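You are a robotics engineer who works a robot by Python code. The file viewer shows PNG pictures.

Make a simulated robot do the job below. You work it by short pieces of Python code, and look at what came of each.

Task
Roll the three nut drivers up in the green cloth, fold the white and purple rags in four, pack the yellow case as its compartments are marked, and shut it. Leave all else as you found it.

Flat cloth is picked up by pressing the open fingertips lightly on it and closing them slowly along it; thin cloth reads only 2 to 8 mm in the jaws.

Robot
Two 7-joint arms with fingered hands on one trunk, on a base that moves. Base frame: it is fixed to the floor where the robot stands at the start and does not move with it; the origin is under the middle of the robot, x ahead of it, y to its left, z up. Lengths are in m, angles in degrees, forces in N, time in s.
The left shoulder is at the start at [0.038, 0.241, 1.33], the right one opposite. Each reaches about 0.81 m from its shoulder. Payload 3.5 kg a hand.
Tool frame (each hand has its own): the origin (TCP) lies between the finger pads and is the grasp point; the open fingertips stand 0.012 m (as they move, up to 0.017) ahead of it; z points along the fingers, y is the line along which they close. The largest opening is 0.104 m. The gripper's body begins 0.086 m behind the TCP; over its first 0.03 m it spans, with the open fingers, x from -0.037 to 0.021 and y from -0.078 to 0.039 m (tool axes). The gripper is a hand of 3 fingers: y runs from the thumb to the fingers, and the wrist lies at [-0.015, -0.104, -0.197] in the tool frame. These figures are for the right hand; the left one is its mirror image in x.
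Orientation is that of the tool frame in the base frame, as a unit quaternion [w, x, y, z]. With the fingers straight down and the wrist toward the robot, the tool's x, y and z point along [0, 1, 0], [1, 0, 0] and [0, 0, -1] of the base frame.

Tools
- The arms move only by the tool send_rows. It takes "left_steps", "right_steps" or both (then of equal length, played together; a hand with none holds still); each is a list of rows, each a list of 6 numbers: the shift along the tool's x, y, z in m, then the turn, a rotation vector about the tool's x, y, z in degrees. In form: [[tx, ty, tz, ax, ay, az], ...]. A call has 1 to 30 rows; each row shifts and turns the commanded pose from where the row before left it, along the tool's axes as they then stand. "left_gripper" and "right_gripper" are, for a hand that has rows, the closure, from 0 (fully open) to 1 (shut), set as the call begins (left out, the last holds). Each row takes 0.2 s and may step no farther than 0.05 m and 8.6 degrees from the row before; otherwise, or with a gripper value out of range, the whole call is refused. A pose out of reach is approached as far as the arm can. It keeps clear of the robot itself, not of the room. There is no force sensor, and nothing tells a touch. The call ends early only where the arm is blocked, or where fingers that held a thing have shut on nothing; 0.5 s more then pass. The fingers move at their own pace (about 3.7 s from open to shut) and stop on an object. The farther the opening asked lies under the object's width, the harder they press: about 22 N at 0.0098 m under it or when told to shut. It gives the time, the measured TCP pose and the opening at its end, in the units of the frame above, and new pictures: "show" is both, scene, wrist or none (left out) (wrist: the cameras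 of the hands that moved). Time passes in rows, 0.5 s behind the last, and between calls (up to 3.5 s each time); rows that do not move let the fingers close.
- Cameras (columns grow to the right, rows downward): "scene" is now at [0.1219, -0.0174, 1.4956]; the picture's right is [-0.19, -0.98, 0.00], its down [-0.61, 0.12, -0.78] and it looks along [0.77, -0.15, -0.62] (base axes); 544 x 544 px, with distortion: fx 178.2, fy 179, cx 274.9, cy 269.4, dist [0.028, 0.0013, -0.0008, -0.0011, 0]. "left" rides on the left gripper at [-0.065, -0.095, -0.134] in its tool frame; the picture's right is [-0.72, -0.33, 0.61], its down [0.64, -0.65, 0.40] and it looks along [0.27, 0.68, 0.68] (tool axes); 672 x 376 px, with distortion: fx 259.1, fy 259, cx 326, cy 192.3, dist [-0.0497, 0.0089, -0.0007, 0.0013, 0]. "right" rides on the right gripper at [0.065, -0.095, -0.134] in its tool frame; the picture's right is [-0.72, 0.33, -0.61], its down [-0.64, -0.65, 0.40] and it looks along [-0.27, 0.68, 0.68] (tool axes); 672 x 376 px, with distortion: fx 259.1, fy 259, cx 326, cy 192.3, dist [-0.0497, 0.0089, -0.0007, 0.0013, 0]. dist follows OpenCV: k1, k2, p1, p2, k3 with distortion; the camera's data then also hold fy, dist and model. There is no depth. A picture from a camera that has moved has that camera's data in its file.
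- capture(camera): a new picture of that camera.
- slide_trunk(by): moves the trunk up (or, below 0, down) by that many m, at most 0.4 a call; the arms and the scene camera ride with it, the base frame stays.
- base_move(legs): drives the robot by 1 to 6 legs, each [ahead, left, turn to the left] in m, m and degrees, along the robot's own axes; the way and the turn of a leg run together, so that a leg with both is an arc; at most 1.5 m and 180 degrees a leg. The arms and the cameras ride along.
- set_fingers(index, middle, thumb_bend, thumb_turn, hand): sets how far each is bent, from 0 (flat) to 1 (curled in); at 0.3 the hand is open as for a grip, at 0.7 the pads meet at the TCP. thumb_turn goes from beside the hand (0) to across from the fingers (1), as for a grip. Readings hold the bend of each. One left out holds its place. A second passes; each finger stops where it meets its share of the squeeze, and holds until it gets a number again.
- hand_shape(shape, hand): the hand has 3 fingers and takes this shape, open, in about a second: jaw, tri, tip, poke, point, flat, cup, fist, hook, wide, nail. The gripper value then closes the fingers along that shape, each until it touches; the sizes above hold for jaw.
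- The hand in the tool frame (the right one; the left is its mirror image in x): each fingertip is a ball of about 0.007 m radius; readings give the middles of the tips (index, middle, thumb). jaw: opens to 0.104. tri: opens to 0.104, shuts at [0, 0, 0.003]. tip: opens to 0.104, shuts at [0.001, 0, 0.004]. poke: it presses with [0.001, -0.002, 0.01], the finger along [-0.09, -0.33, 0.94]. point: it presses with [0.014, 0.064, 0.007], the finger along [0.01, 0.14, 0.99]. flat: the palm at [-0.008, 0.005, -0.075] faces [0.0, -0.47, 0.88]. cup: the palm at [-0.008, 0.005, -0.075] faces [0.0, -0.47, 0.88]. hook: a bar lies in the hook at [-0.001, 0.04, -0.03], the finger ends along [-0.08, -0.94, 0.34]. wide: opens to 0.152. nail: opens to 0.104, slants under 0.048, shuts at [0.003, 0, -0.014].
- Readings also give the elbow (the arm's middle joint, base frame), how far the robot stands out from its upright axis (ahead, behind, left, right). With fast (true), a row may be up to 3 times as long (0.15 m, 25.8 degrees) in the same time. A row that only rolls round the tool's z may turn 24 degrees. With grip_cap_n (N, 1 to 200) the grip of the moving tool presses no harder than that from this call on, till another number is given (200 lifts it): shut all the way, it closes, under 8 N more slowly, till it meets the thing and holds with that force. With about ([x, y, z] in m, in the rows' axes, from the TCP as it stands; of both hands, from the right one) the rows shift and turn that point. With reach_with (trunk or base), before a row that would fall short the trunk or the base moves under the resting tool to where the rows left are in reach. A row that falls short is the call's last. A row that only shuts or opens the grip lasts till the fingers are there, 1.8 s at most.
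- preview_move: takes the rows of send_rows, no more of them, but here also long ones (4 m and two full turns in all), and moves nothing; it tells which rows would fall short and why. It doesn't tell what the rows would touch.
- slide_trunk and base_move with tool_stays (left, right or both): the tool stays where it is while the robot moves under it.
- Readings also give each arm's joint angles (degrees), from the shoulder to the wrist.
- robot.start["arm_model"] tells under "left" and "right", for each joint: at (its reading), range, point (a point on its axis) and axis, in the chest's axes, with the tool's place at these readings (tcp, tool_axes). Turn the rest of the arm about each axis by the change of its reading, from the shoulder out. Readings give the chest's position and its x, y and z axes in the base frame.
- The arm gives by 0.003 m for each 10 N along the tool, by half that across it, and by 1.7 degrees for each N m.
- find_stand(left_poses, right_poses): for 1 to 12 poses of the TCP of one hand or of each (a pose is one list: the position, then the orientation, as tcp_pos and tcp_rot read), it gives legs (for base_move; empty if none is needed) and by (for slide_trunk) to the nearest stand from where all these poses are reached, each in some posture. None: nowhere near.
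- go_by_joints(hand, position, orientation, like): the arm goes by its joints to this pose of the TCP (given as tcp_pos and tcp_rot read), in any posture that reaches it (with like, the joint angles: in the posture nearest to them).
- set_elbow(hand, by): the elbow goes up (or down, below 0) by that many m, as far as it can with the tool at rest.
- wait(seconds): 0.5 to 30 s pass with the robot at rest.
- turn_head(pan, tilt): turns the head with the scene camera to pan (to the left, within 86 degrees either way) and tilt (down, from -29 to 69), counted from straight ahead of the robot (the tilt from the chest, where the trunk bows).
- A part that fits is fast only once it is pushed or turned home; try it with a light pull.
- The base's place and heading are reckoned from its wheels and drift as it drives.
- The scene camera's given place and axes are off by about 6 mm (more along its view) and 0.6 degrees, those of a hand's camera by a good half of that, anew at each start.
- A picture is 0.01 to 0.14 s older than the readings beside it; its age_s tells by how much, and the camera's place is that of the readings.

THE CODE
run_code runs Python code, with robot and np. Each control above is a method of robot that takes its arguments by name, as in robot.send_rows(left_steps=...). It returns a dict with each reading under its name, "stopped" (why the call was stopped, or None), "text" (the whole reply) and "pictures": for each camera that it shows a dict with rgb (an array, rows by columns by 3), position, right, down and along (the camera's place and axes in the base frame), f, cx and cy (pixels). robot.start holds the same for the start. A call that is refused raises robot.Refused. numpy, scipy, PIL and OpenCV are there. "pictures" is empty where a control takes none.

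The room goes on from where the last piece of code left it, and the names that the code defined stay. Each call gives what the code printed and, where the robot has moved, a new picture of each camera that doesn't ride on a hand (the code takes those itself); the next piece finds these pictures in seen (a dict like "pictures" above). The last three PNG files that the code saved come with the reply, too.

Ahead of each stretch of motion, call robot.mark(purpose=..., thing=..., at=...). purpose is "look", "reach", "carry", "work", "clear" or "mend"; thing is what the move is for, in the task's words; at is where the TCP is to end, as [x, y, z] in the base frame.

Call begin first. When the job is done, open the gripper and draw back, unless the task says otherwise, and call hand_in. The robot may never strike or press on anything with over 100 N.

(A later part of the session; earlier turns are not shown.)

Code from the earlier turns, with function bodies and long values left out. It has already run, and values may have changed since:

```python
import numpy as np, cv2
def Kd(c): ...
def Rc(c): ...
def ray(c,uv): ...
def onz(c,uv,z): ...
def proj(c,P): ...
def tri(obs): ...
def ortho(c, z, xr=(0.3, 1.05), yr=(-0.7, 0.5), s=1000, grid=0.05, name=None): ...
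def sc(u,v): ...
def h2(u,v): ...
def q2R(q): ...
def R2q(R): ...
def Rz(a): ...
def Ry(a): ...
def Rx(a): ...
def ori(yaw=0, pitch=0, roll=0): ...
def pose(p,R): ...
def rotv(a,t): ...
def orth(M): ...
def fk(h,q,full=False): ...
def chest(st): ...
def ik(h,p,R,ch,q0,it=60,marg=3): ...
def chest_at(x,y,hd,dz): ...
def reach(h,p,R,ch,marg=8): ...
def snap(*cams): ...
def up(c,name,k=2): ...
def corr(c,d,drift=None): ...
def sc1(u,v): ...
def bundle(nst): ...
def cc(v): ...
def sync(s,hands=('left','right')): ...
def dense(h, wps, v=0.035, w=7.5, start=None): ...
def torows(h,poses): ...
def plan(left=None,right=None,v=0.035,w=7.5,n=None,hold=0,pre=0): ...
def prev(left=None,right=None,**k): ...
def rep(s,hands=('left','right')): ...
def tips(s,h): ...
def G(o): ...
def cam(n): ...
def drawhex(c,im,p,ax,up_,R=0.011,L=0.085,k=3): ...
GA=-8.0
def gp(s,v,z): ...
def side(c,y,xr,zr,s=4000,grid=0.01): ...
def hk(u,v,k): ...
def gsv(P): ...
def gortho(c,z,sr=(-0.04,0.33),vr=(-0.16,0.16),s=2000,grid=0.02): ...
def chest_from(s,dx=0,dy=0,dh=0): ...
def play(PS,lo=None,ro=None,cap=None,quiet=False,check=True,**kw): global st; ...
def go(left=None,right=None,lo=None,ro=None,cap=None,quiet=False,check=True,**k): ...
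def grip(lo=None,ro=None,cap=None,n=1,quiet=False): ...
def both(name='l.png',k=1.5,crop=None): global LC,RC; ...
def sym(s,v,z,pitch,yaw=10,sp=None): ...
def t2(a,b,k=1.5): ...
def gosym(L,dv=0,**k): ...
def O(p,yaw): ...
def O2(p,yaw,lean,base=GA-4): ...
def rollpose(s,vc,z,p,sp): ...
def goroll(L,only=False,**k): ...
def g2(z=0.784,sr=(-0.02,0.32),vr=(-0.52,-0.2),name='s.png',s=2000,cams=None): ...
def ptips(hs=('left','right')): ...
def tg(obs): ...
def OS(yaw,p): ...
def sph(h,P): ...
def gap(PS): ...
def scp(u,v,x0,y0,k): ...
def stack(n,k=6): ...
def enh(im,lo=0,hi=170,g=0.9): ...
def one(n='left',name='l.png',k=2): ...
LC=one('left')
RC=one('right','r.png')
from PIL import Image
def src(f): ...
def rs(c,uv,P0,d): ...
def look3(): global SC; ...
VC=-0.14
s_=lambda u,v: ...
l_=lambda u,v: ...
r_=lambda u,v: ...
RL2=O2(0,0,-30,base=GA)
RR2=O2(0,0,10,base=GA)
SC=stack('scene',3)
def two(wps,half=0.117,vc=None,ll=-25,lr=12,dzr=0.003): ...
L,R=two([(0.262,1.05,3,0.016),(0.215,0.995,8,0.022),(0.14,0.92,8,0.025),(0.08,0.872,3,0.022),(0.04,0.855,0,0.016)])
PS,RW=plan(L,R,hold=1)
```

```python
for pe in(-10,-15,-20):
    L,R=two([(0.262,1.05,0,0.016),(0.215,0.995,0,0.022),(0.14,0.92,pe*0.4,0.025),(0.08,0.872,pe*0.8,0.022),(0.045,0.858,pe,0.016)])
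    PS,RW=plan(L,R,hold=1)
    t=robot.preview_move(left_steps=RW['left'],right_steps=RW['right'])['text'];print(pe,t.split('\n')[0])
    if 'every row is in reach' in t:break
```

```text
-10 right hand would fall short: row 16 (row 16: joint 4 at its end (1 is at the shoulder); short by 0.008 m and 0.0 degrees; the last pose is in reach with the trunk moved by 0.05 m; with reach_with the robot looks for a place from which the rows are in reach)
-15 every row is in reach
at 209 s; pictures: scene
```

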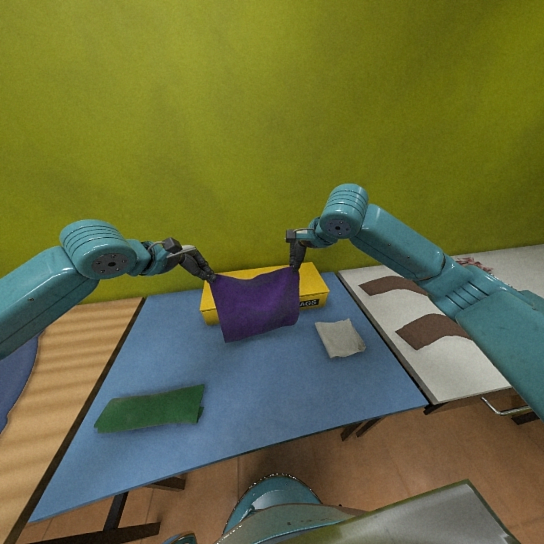

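```python
pe=-17
L,R=two([(0.262,1.05,0,0.016),(0.215,0.995,-1,0.022),(0.14,0.92,pe*0.45,0.025),(0.085,0.872,pe*0.8,0.022),(0.05,0.855,pe,0.016)])
robot.mark(purpose="work",thing="purple rag",at=list(map(float,R[-1][0])))
go(L,R,hold=1)
both();SC=stack('scene',4)
g2(0.785,(0.0,0.34),(-0.32,0.04),s=1400,cams=(SC,LC,RC))
```

```text
t 213.1 stopped: None chest [0.2133, -0.1076, 1.223]
left [0.4919, -0.0448, 0.8552] err mm [0.8 0.2 0.2] deg [-0.   0.1  0.1] open 0.0 q [36.6, 50.6, -67.9, 136.3, 30.2, -70.5, 87.9]
right [0.4583, -0.277, 0.858] err mm [-0.2 -0.2  0. ] deg [-0.2  0.1 -0.1] open 0.0 q [37.8, 52.3, -67.0, 140.5, 30.2, -84.6, 84.8]
at 214 s; pictures: scene, l.png, s.png
```

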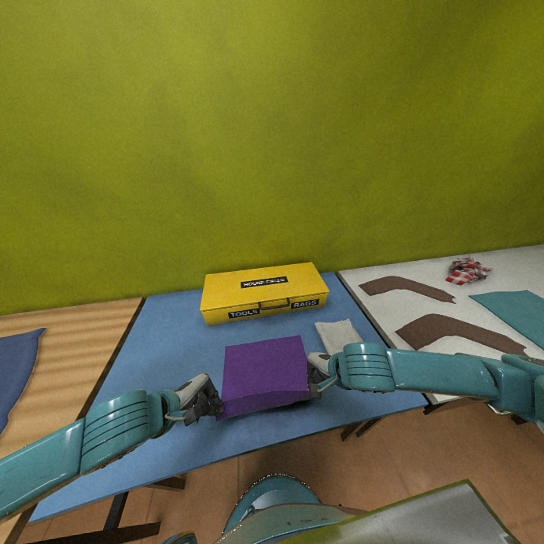

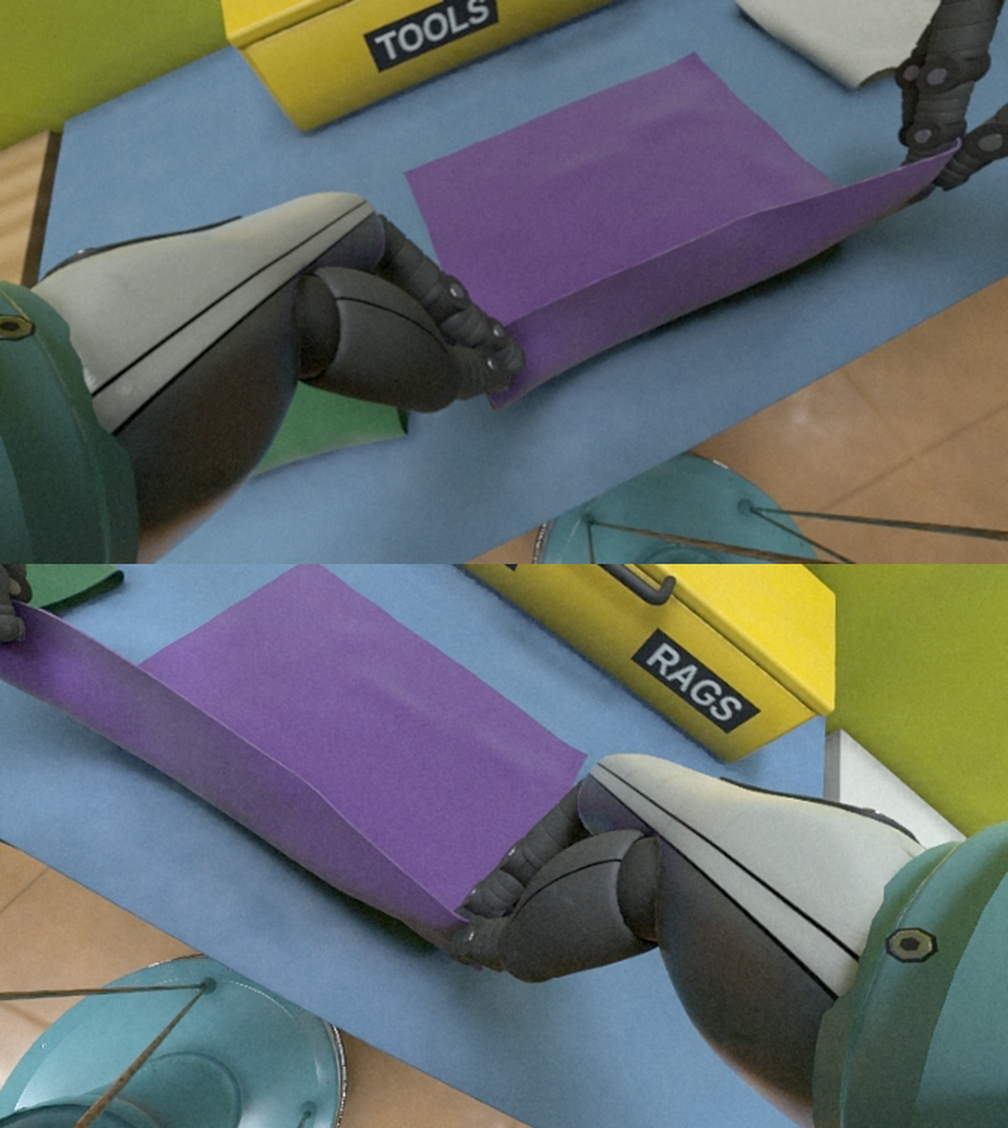

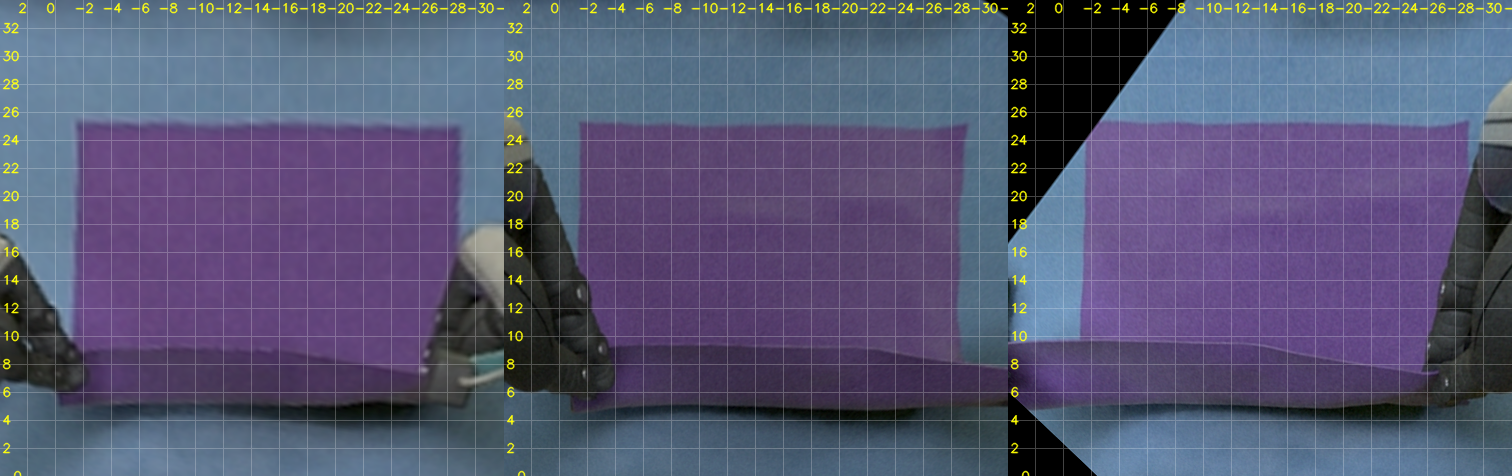

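```python
L,R=two([(0.085,0.872,-17,0.02),(0.125,0.877,-18,0.022),(0.18,0.855,-18,0.022),(0.213,0.823,-18,0.018),(0.226,0.804,-18,0.012)],vc=-0.144,ll=-18,lr=10,dzr=0.0)
robot.mark(purpose="work",thing="purple rag",at=list(map(float,R[-1][0])))
PS,RW=plan(L,R,hold=1);print(gap(PS).min());play(PS)
both();SC=stack('scene',4)
g2(0.787,(0.06,0.34),(-0.33,0.03),s=1400,cams=(SC,LC,RC))
```

```text
0.129
t 216.2 stopped: None chest [0.2135, -0.1077, 1.2223]
left [0.6659, -0.0738, 0.8036] err mm [ 1.1 -0.3 -0.4] deg [-0.2 -0.1 -0.2] open 0.0 q [52.0, 30.4, -66.9, 91.4, 45.5, -64.2, 62.0]
right [0.6321, -0.3052, 0.8037] err mm [-0.2  0.  -0.3] deg [-0.2 -0.1  0.1] open 0.0 q [50.0, 37.0, -64.1, 96.7, 42.8, -70.7, 59.9]
at 216 s; pictures: scene, l.png, s.png
```

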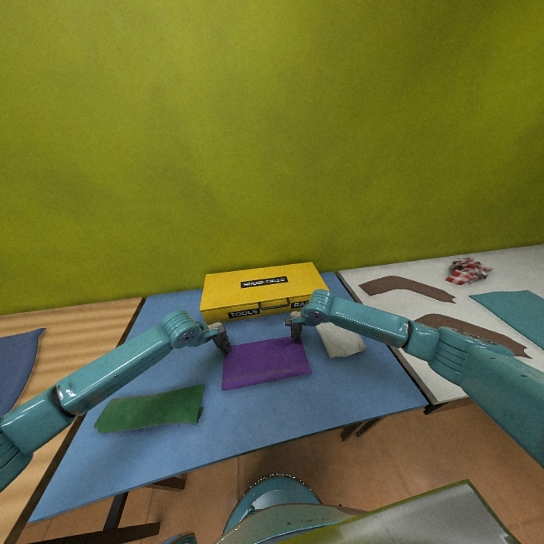

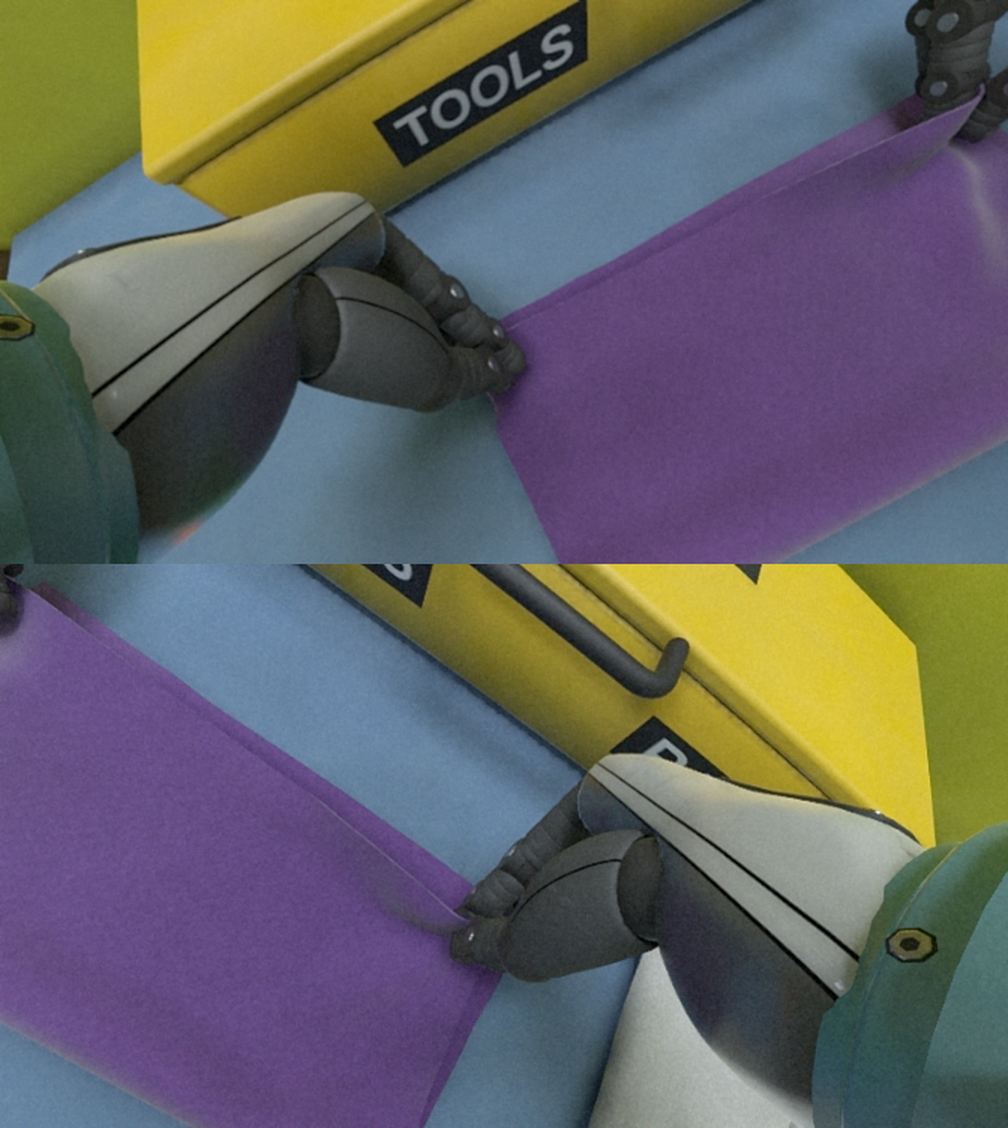

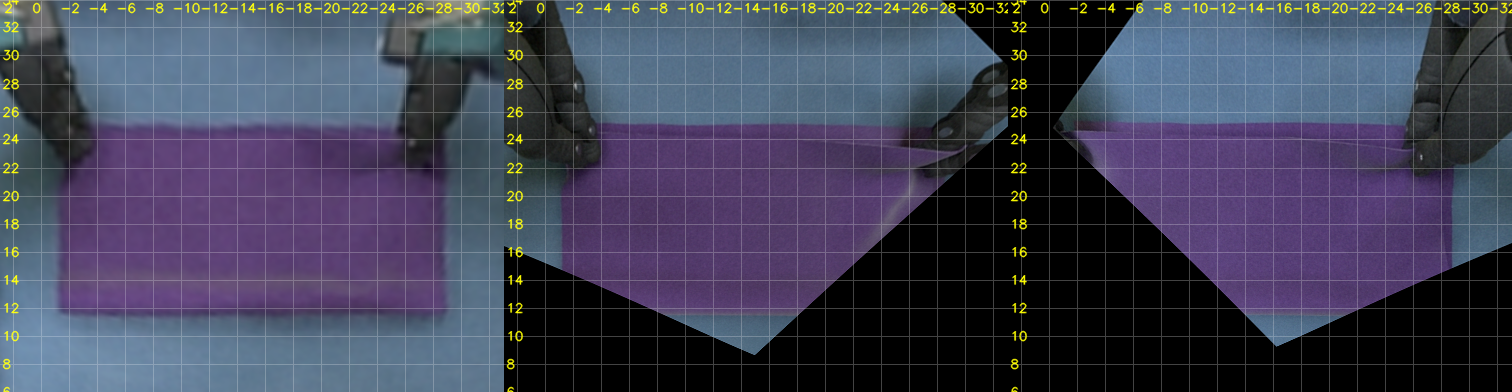

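```python
L,R=two([(0.236,0.802,-18,0.006)],vc=-0.145,ll=-18,lr=10,dzr=0.0)
go(L,R,quiet=True)
robot.mark(purpose="clear",thing="purple rag",at=list(map(float,gp(0.26,-0.27,0.85))))
grip(lo=0.018,ro=0.018,quiet=True)
L=[(gp(0.252,-0.023,0.804),O2(-10,0,-18,base=GA),0.01),(gp(0.272,-0.018,0.808),O2(0,0,-18,base=GA),0.012),(gp(0.27,-0.01,0.85),O2(5,0,-15,base=GA-8),0.02)]
R=[(gp(0.252,-0.264,0.803),O2(-10,0,10,base=GA),0.01),(gp(0.272,-0.268,0.807),O2(0,0,10,base=GA),0.012),(gp(0.26,-0.265,0.85),O2(5,0,10,base=GA+8),0.02)]
go(L,R)
both();SC=stack('scene',4)
g2(0.787,(0.06,0.34),(-0.33,0.03),s=1400,cams=(SC,LC,RC))
```

```text
t 220.1 stopped: None chest [0.2137, -0.1077, 1.2223]
left [0.712, -0.0628, 0.8494] err mm [ 1.2 -0.  -0.6] deg [-0.1 -0.1 -0.1] open 0.0181 q [51.6, 37.4, -67.2, 100.5, 29.2, -51.3, 60.1]
right [0.6657, -0.3143, 0.85] err mm [ 0.3 -0.4  0. ] deg [-0.1 -0.2 -0.2] open 0.0198 q [47.2, 44.7, -63.9, 108.4, 24.6, -56.8, 62.1]
at 220 s; pictures: scene, l.png, s.png
```

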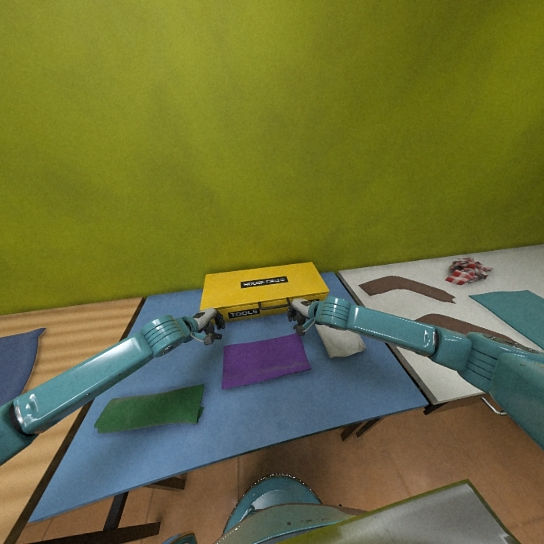

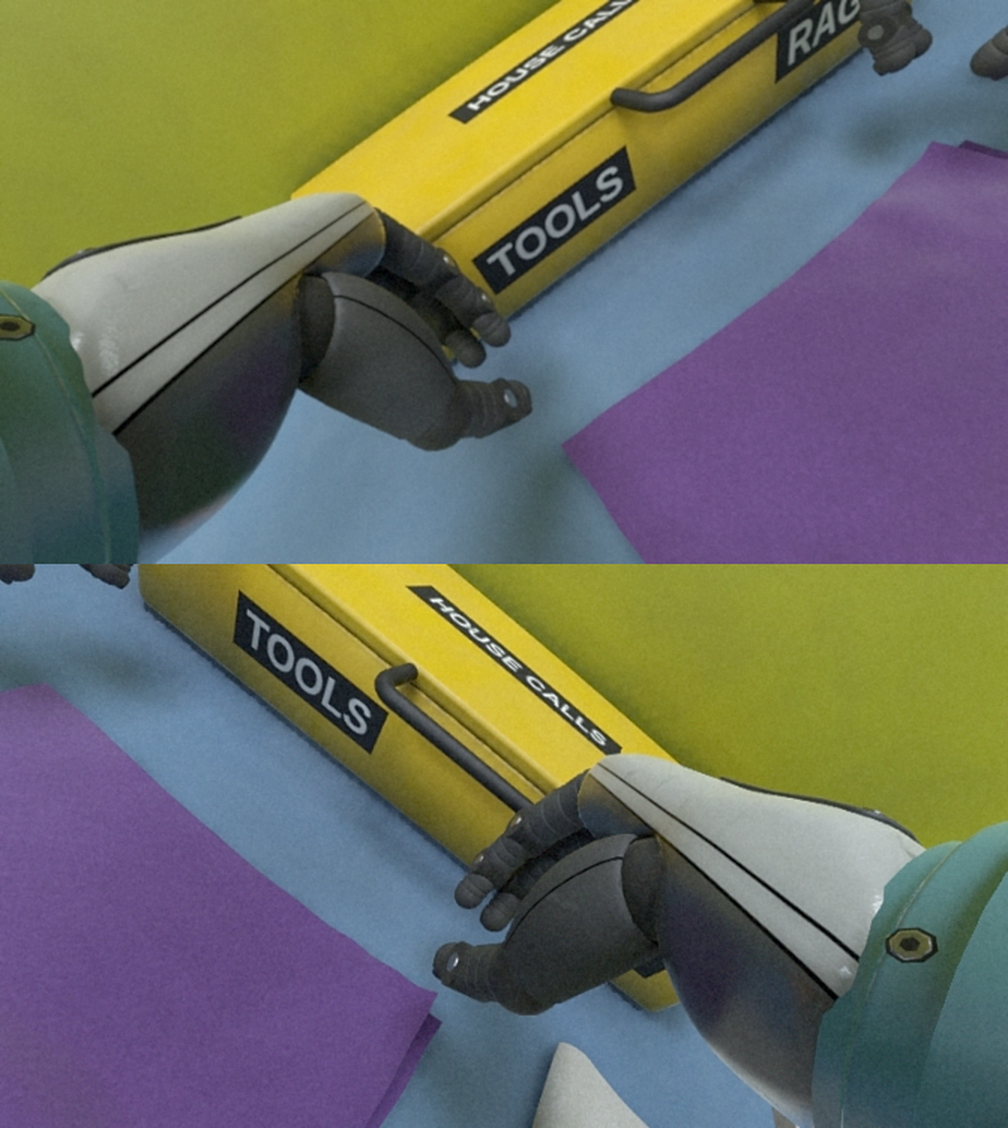

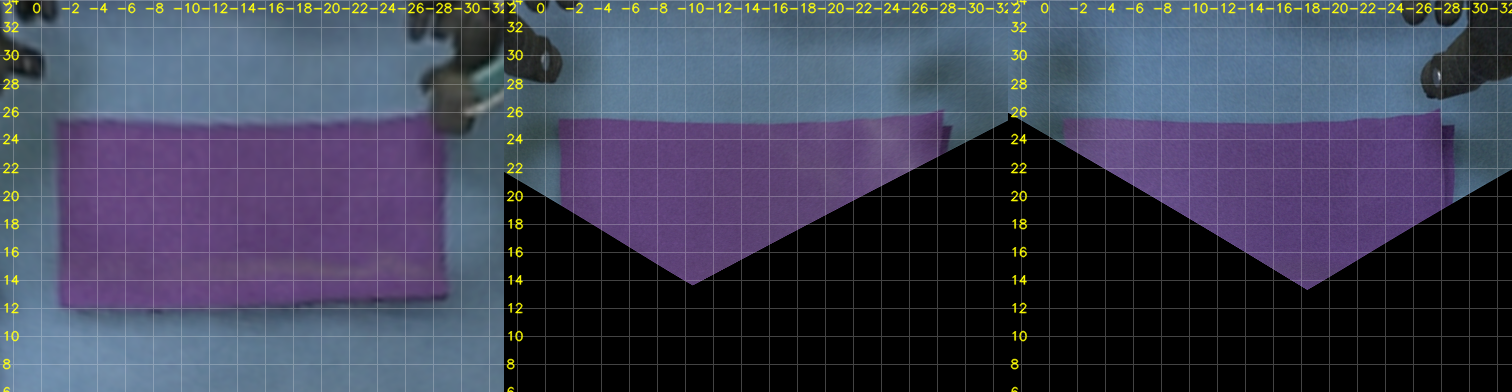

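```python
SL,SR,VH=0.149,0.226,-0.032
L=[(gp(0.20,0.0,0.86),OS(-50,3),0.025),(gp(SL,VH,0.83),OS(-90,1),0.02),(gp(SL,VH,0.808),OS(-90,1),0.012)]
R=[(gp(0.24,-0.17,0.86),OS(50,2),0.03),(gp(SR,VH-0.004,0.83),OS(90,-1),0.025),(gp(SR,VH,0.808),OS(90,-1),0.012)]
PS,RW=plan(L,R);print(len(RW['left']),gap(PS))
print(robot.preview_move(left_steps=RW['left'],right_steps=RW['right'])['text'])
```

```text
14 [0.181 0.173 0.151 0.127 0.102 0.078 0.052 0.026 0.014 0.013 0.013 0.018 0.018 0.018]
every row is in reach
left fingertips at the last pose, as now bent (base frame): [[0.581, -0.083, 0.804], [0.598, -0.086, 0.804], [0.591, -0.051, 0.805]]
right fingertips at the last pose, as now bent (base frame): [[0.66, -0.063, 0.803], [0.677, -0.065, 0.803], [0.662, -0.096, 0.805]]
at 220 s; pictures: scene
```

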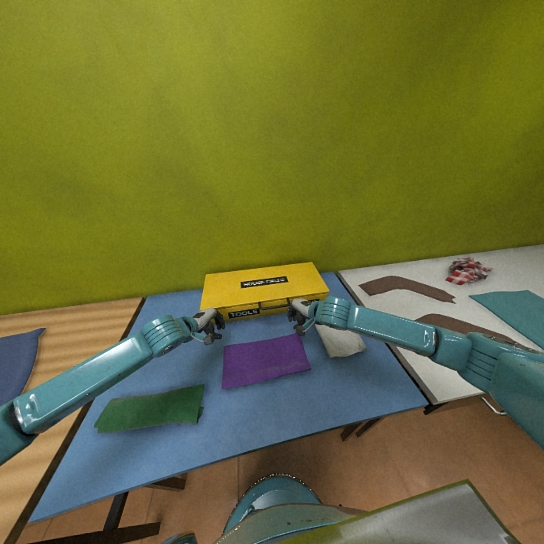

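```python
robot.mark(purpose="reach",thing="purple rag",at=list(map(float,gp(SR,VH,0.789))))
play(PS,lo=0.03,ro=0.03)
both();SC=stack('scene',4);ptips()
g2(0.787,(0.09,0.29),(-0.14,0.06),s=2400,cams=(SC,LC,RC))
```

```text
t 223.3 stopped: None chest [0.2132, -0.1076, 1.2228]
left [0.5887, -0.0679, 0.8078] err mm [ 0.8 -0.2 -0.2] deg [-0.1  0.3 -0. ] open 0.0291 q [66.0, 38.7, -90.0, 96.0, 91.2, -43.5, -45.6]
right [0.6641, -0.0789, 0.8077] err mm [-0.  -0.5 -0.3] deg [-0.1  0.1  0.1] open 0.0306 q [66.0, 3.9, -81.3, 59.1, 84.6, -51.1, -43.3]
[[0.143, -0.0537, 0.8039], [0.1613, -0.0534, 0.8045], [0.1499, -0.0091, 0.8045], [0.2199, -0.0099, 0.8031], [0.2371, -0.0107, 0.8025], [0.2256, -0.0554, 0.8055]]
at 223 s; pictures: scene, l.png, s.png
```

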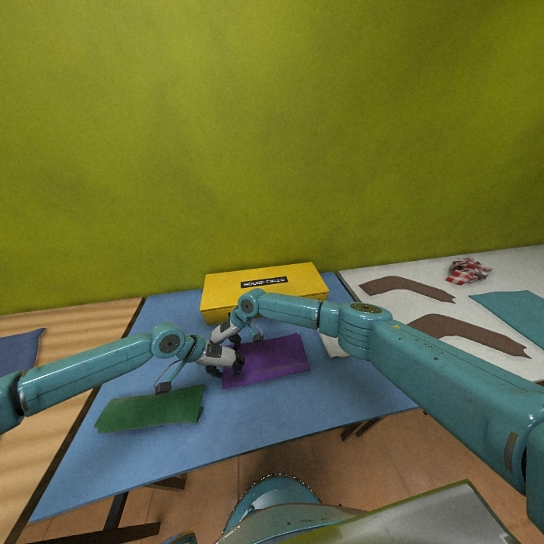

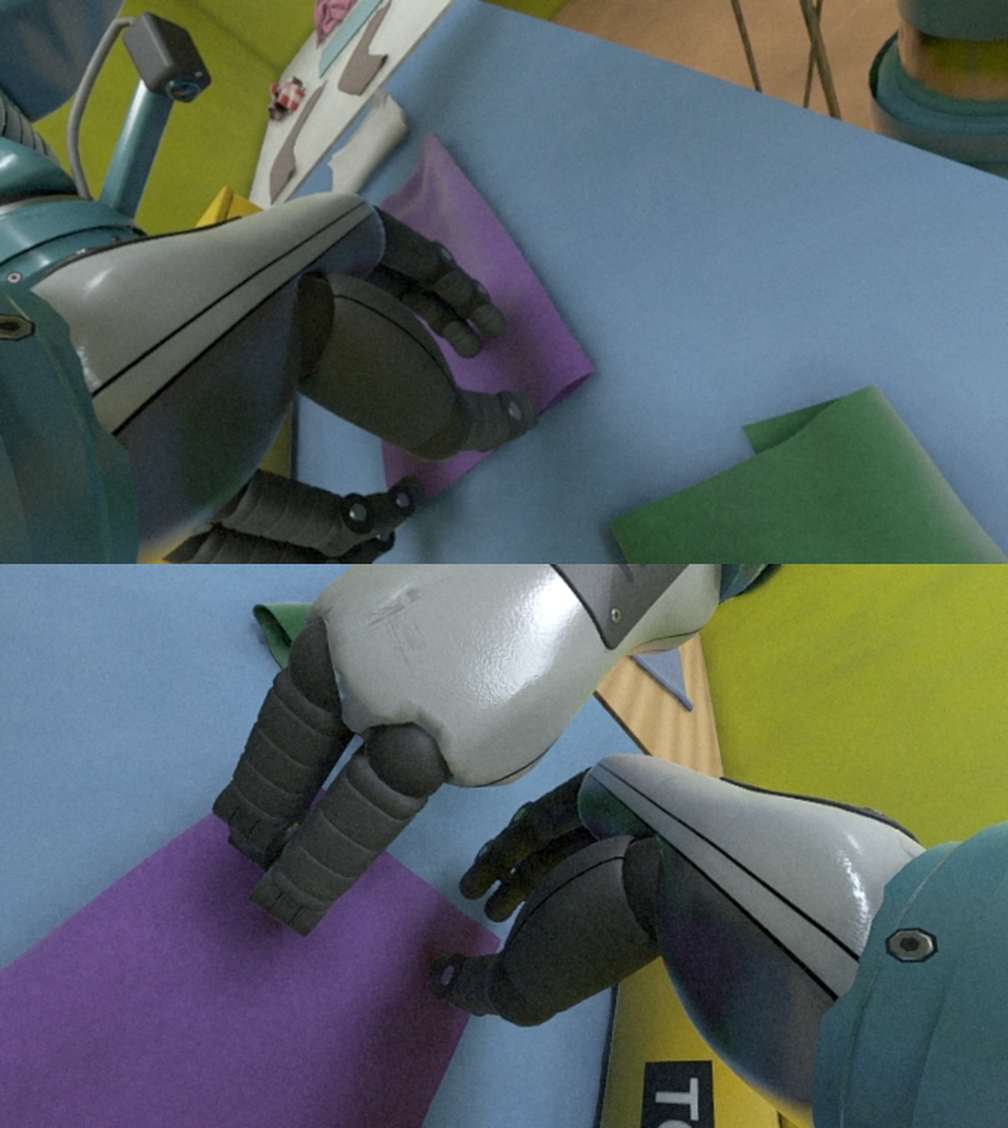

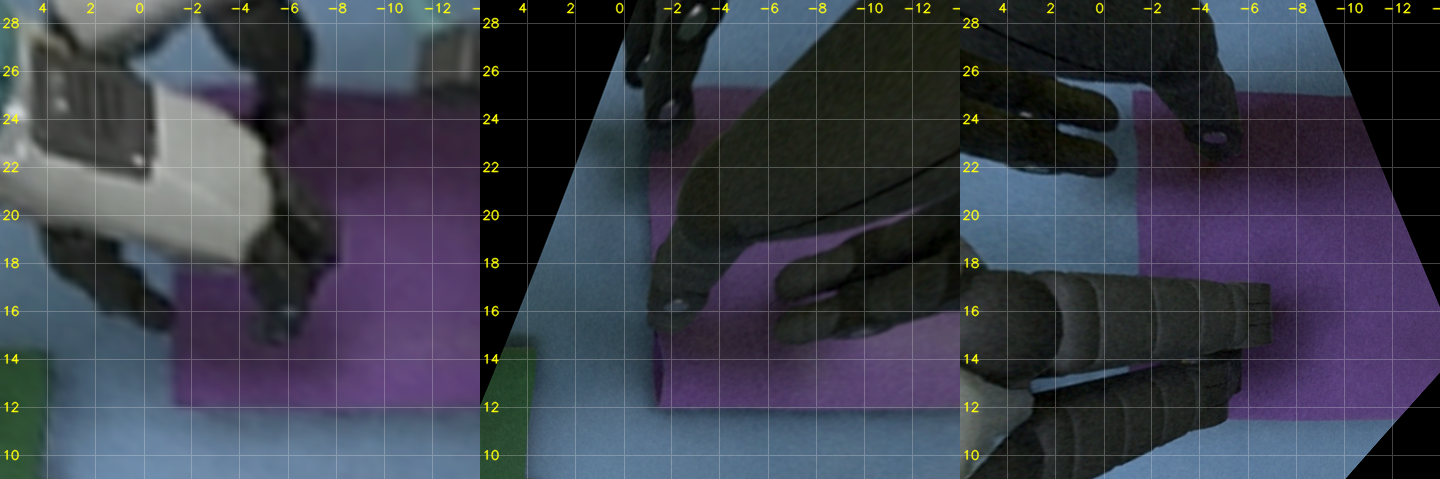

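```python
VH=-0.0335
go(left=[(gp(SL,VH,0.789),OS(-90,1),0.008)],right=[(gp(SR,VH,0.789),OS(90,-1),0.008)],quiet=True)
robot.mark(purpose="work",thing="purple rag",at=list(map(float,gp(SR,VH-0.01,0.789))))
go(left=[(gp(SL,VH-0.005,0.789),None)],right=[(gp(SR,VH-0.005,0.789),None)],lo=0.014,ro=0.014,cap=15,n=3)
both(crop=(130,376,220,520),k=2.5);ptips()
```

```text
t 225.3 stopped: None chest [0.2128, -0.1076, 1.2227]
left [0.5881, -0.0747, 0.7905] err mm [ 1.1 -0.5  1.5] deg [-0.1  0.1 -0. ] open 0.016 q [64.1, 36.8, -90.2, 93.3, 90.2, -42.1, -46.8]
right [0.6633, -0.0843, 0.7915] err mm [0.1 0.6 2.5] deg [-0.2 -0.2  0.1] open 0.0183 q [64.3, 3.8, -80.9, 57.1, 84.7, -50.0, -46.1]
[[0.1445, -0.0485, 0.7886], [0.161, -0.0496, 0.7885], [0.1495, -0.0317, 0.7903], [0.2201, -0.0265, 0.7886], [0.237, -0.0258, 0.7891], [0.225, -0.0483, 0.7909]]
at 226 s; pictures: scene, l.png
```

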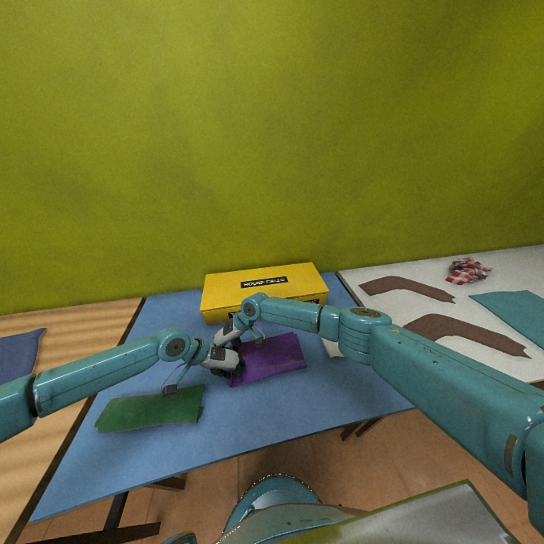

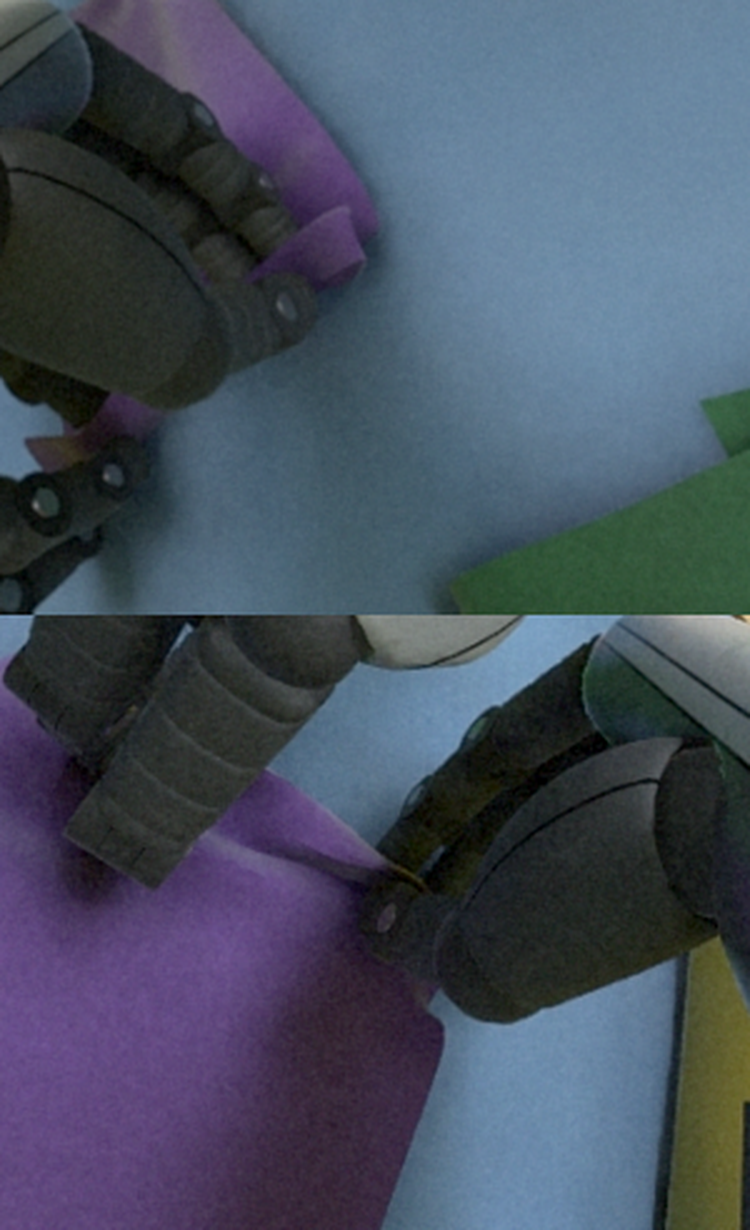

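```python
go(left=[(gp(SL,VH-0.008,0.7895),None)],right=[(gp(SR,VH-0.008,0.7895),None)],lo=0,ro=0,cap=15,n=4)
grip(lo=0,ro=0,cap=15,quiet=True)
def f2(wps):
    return [(gp(SL+ds,v,z),OS(-90,-p),sp) for v,z,p,sp,ds in wps],[(gp(SR+ds,v,z),OS(90,p),sp) for v,z,p,sp,ds in wps]
L,R=f2([(-0.046,0.81,0,0.012,0),(-0.075,0.85,3,0.02,0.0005)])
robot.mark(purpose="work",thing="purple rag",at=list(map(float,gp(SR,-0.255,0.806))))
go(L,R)
both(k=1.5);ptips()
```

```text
t 227.1 stopped: None chest [0.2129, -0.1074, 1.2228]
left [0.5882, -0.0768, 0.7911] err mm [1.6 0.3 1.6] deg [-0.1  0.1  0.1] open 0.0094 q [64.2, 36.4, -90.2, 93.1, 90.0, -42.2, -46.3]
right [0.6632, -0.0869, 0.7919] err mm [0.4 0.9 2.4] deg [-0.  -0.1  0.1] open 0.0091 q [64.2, 4.3, -80.8, 57.6, 84.8, -50.1, -46.2]
t 229.1 stopped: None chest [0.2134, -0.1075, 1.2228]
left [0.5842, -0.1108, 0.8503] err mm [ 1.8 -0.4  0.3] deg [-0.2  0.1  0.1] open 0.0072 q [73.3, 32.3, -91.7, 99.6, 84.4, -48.6, -29.5]
right [0.6589, -0.1213, 0.8502] err mm [ 0.2 -0.2  0.2] deg [-0.4  0.   0.1] open 0.0085 q [67.8, 15.8, -79.2, 74.0, 87.7, -52.2, -41.3]
[[0.1458, -0.0831, 0.8474], [0.1609, -0.0834, 0.8467], [0.1503, -0.0688, 0.8484], [0.2218, -0.0653, 0.848], [0.2374, -0.0661, 0.8468], [0.2242, -0.0795, 0.8489]]
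at 229 s; pictures: scene, l.png
```

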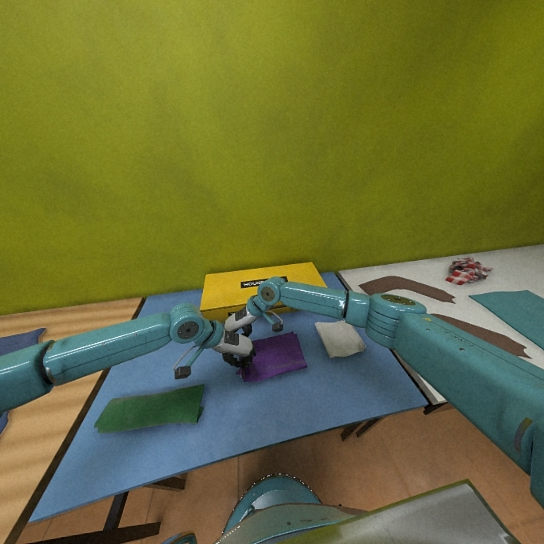

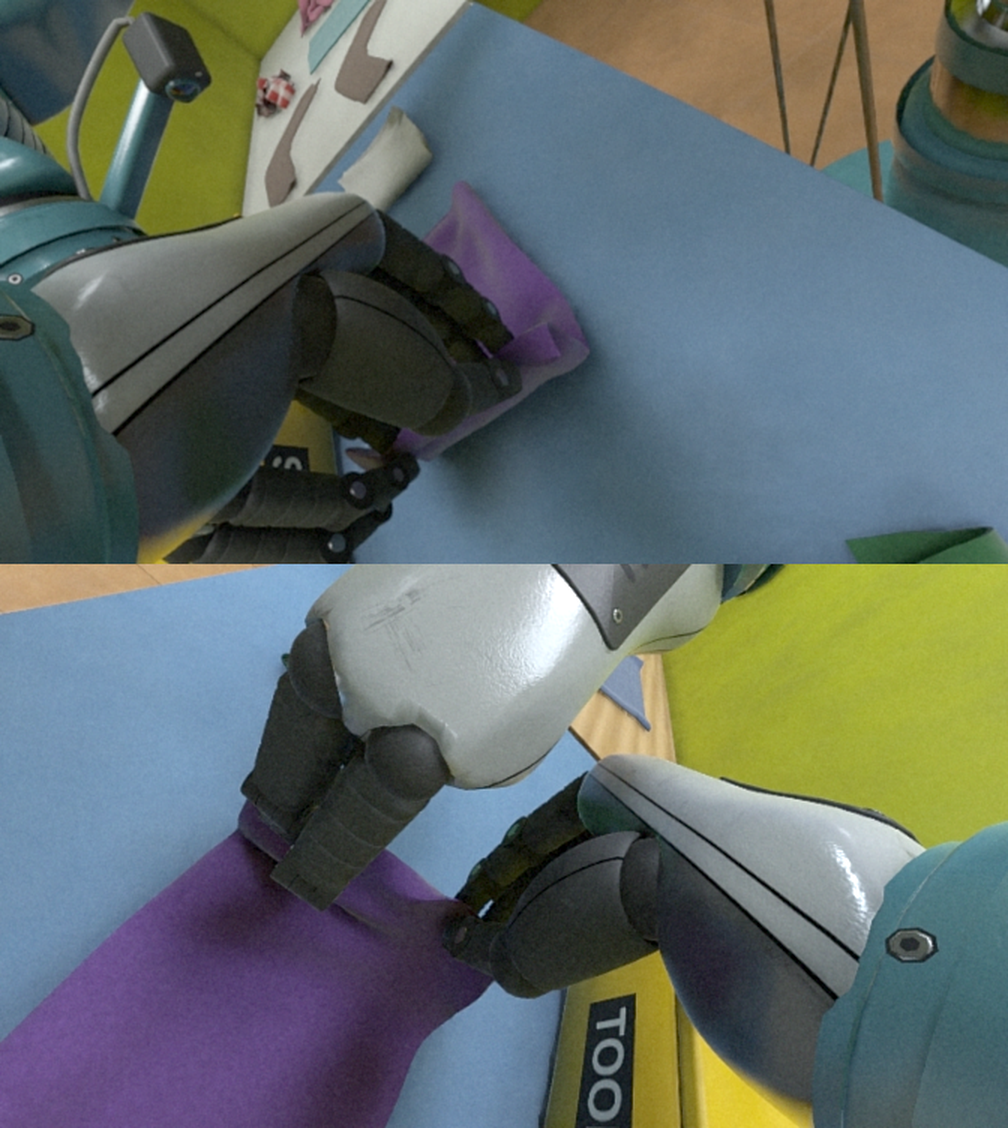

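```python
L,R=f2([(-0.115,0.872,7,0.022,0.001),(-0.155,0.875,10,0.022,0.003),(-0.21,0.851,14,0.022,0.005),(-0.238,0.822,15,0.016,0.006),(-0.25,0.808,15,0.01,0.006)])
PS,RW=plan(L,R,hold=1);print(gap(PS).min());play(PS)
both();SC=stack('scene',4);ptips()
g2(0.788,(0.09,0.30),(-0.32,-0.11),s=2300,cams=(SC,LC,RC))
```

```text
0.018
t 232.1 stopped: None chest [0.2132, -0.1077, 1.223]
left [0.5645, -0.2847, 0.8085] err mm [ 1.  -0.3  0.5] deg [-0.   0.2  0.2] open 0.0069 q [70.9, -9.2, -93.9, 61.2, 75.5, -57.7, -21.1]
right [0.6391, -0.2961, 0.8085] err mm [-0.6 -0.9  0.5] deg [-0.4  0.   0.1] open 0.0085 q [52.2, 37.6, -63.5, 72.0, 111.3, -57.2, -80.9]
[[0.1505, -0.2573, 0.804], [0.1667, -0.2563, 0.8031], [0.156, -0.2419, 0.8083], [0.2265, -0.2409, 0.8084], [0.2421, -0.2414, 0.8071], [0.2289, -0.255, 0.8063]]
at 232 s; pictures: scene, l.png, s.png
```

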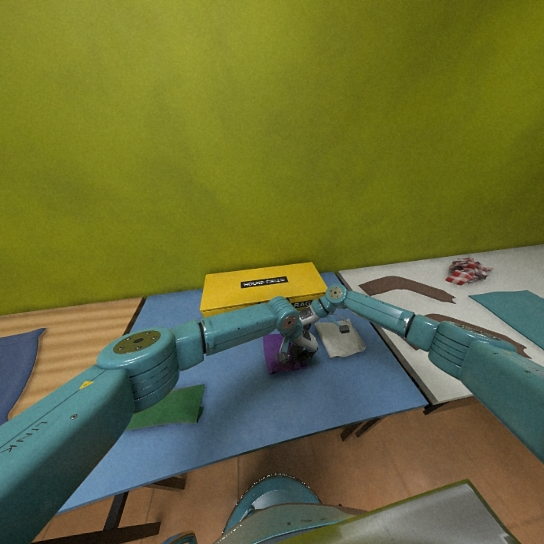

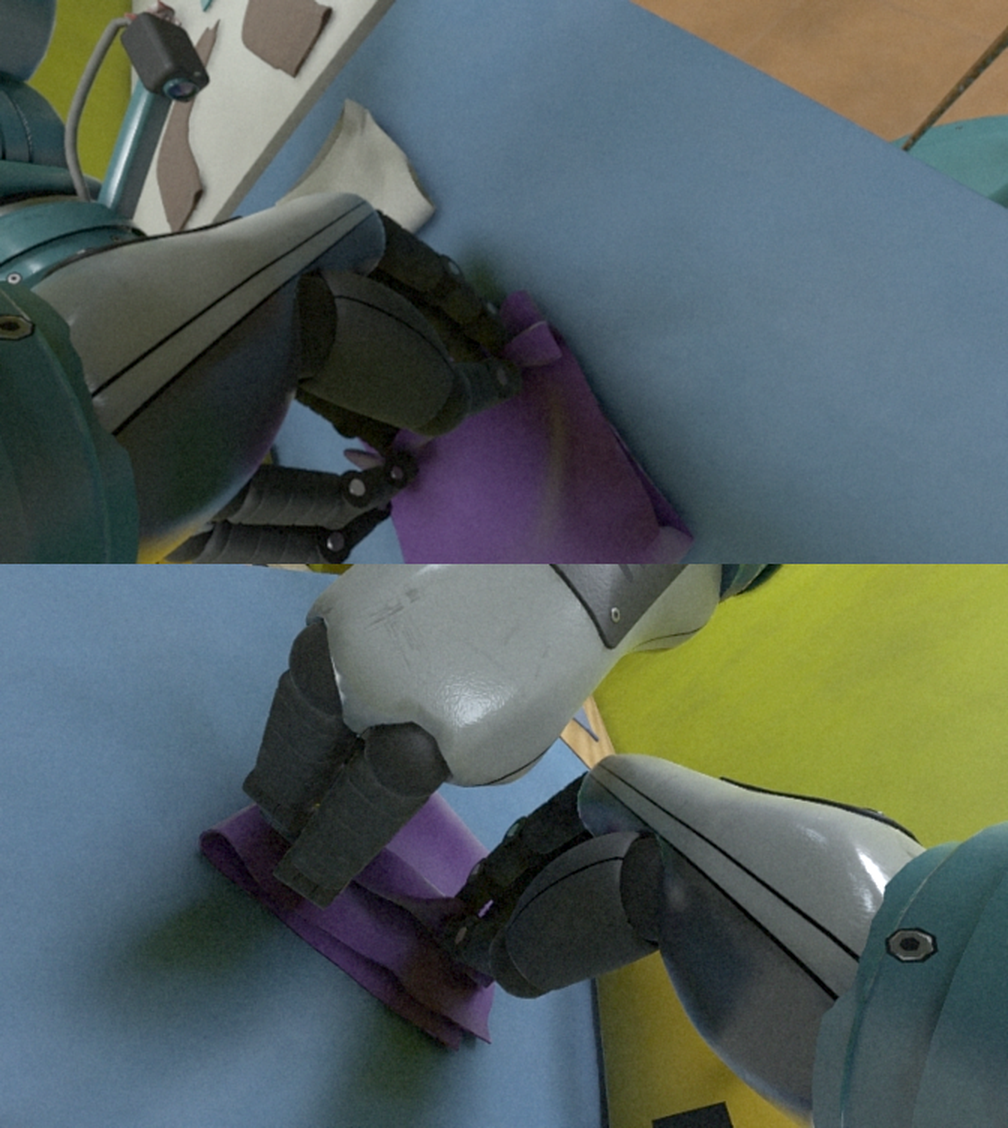

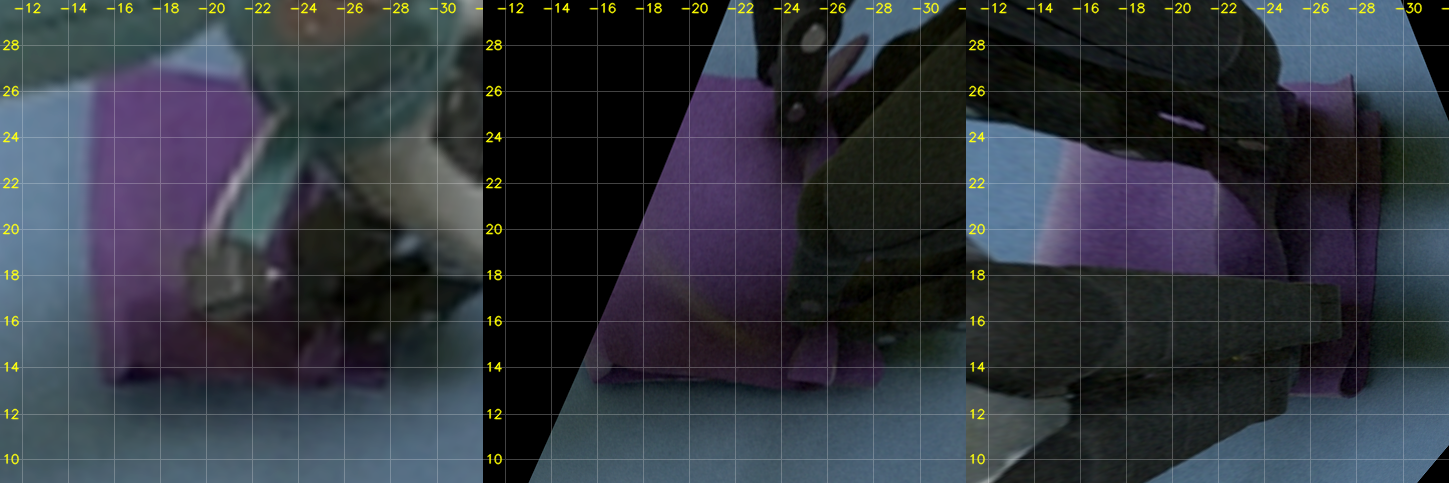

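```python
robot.mark(purpose="clear",thing="purple rag",at=list(map(float,gp(0.225,-0.32,0.86))))
grip(lo=0.018,ro=0.018,quiet=True)
L,R=f2([(-0.273,0.806,11,0.011,0.005),(-0.297,0.807,6,0.012,0.004),(-0.308,0.83,3,0.016,0.003)])
L+=[(gp(0.14,-0.28,0.875),OS(-85,0),0.025)];R+=[(gp(0.225,-0.33,0.875),OS(85,2),0.025)]
PS,RW=plan(L,R);print(gap(PS).min());play(PS)
both();SC=stack('scene',4)
g2(0.790,(0.09,0.30),(-0.32,-0.11),s=2300,cams=(SC,LC,RC))
```

```text
0.018
t 235.5 stopped: None chest [0.2134, -0.1077, 1.2226]
left [0.545, -0.3118, 0.8758] err mm [0.5 0.3 0.8] deg [-0.2  0.2 -0.3] open 0.0189 q [72.3, -0.4, -88.8, 80.7, 70.3, -50.5, -7.2]
right [0.6219, -0.374, 0.8754] err mm [ 0.2 -0.6  0.4] deg [-0.   0.2  0.1] open 0.0166 q [61.3, 52.3, -67.4, 89.1, 102.7, -60.7, -60.3]
at 235 s; pictures: scene, l.png, s.png
```

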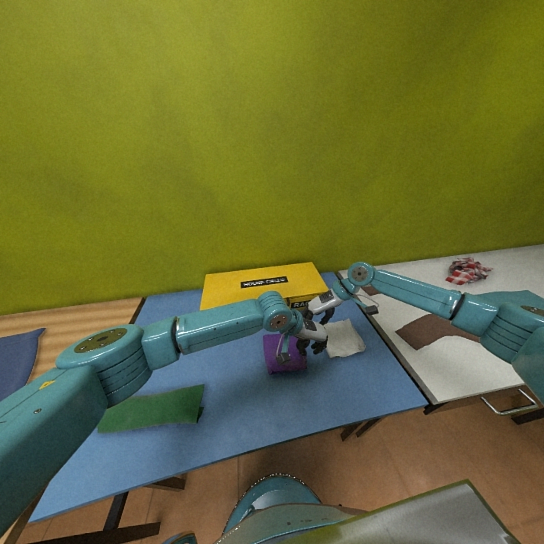

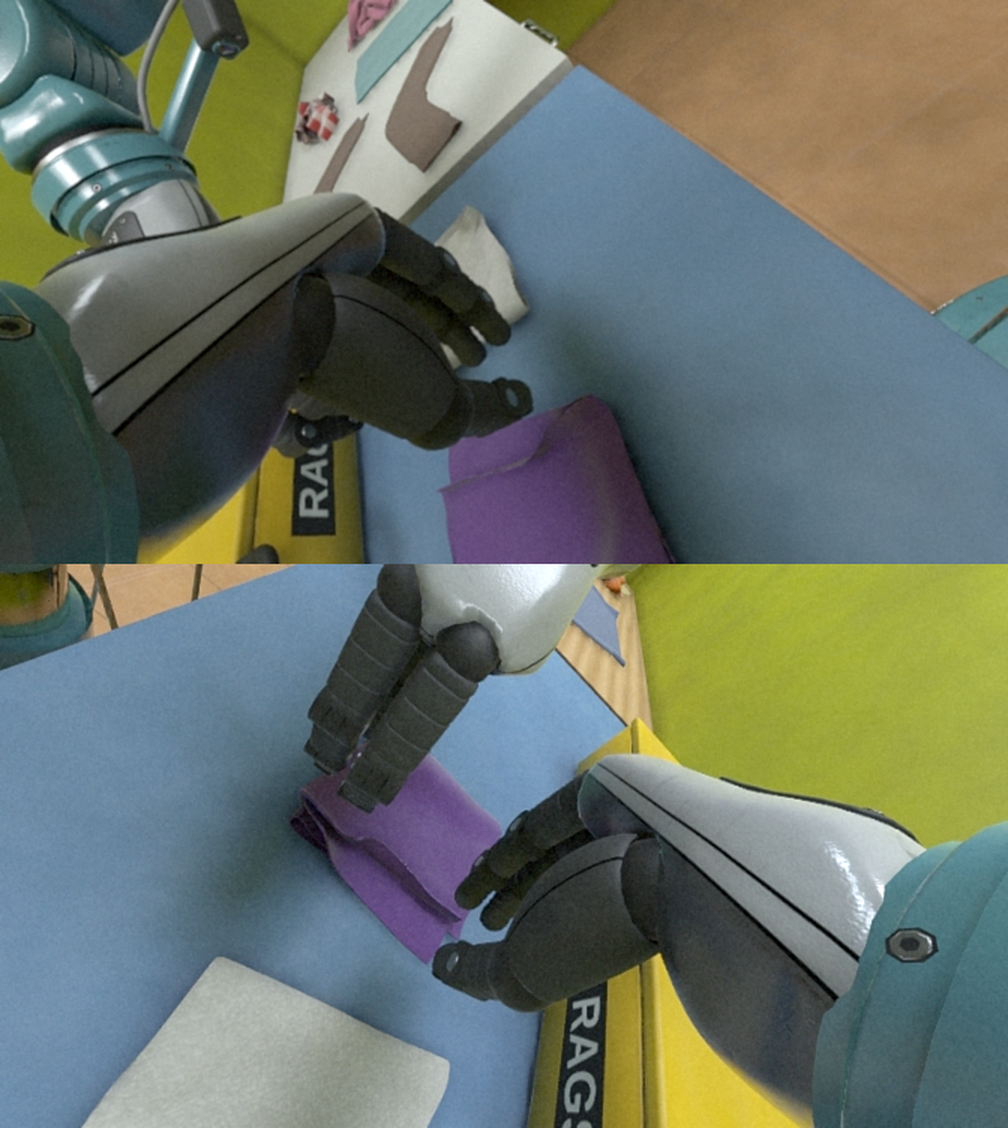

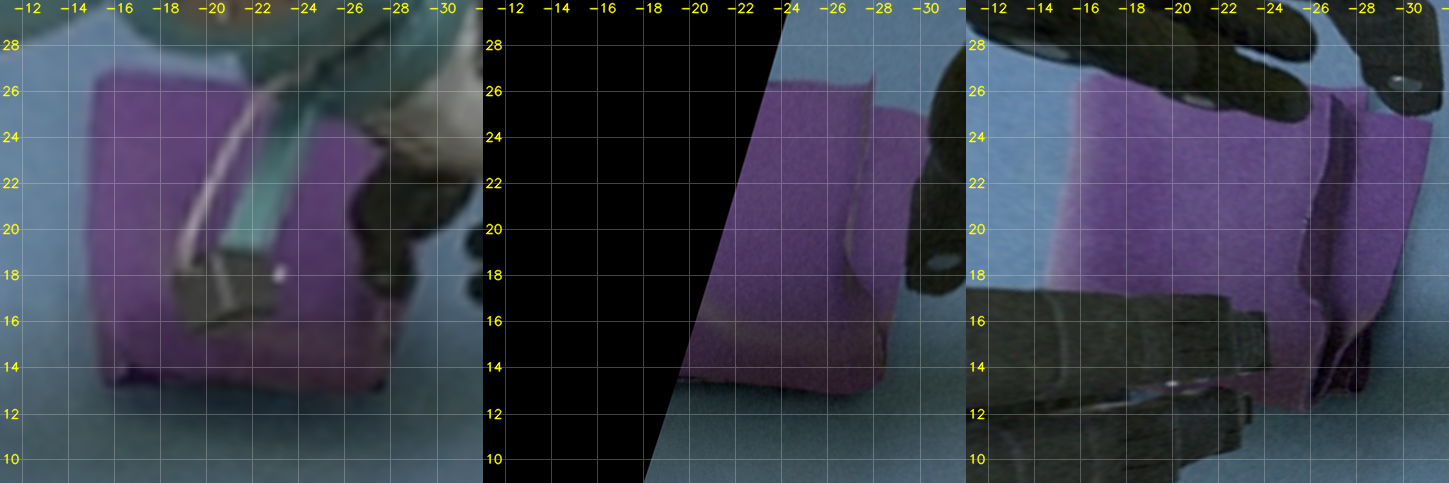

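```python
LC=stack('left',5);RC=stack('right',5)
a=enh(LC['rgb'][236:376,270:470],0,130,0.8);b=enh(RC['rgb'][110:290,170:370],0,130,0.8)
Image.fromarray(np.vstack([a,b])).resize((800,1280),Image.BICUBIC).save('l.png')
```

```text
at 235 s; pictures: l.png
```

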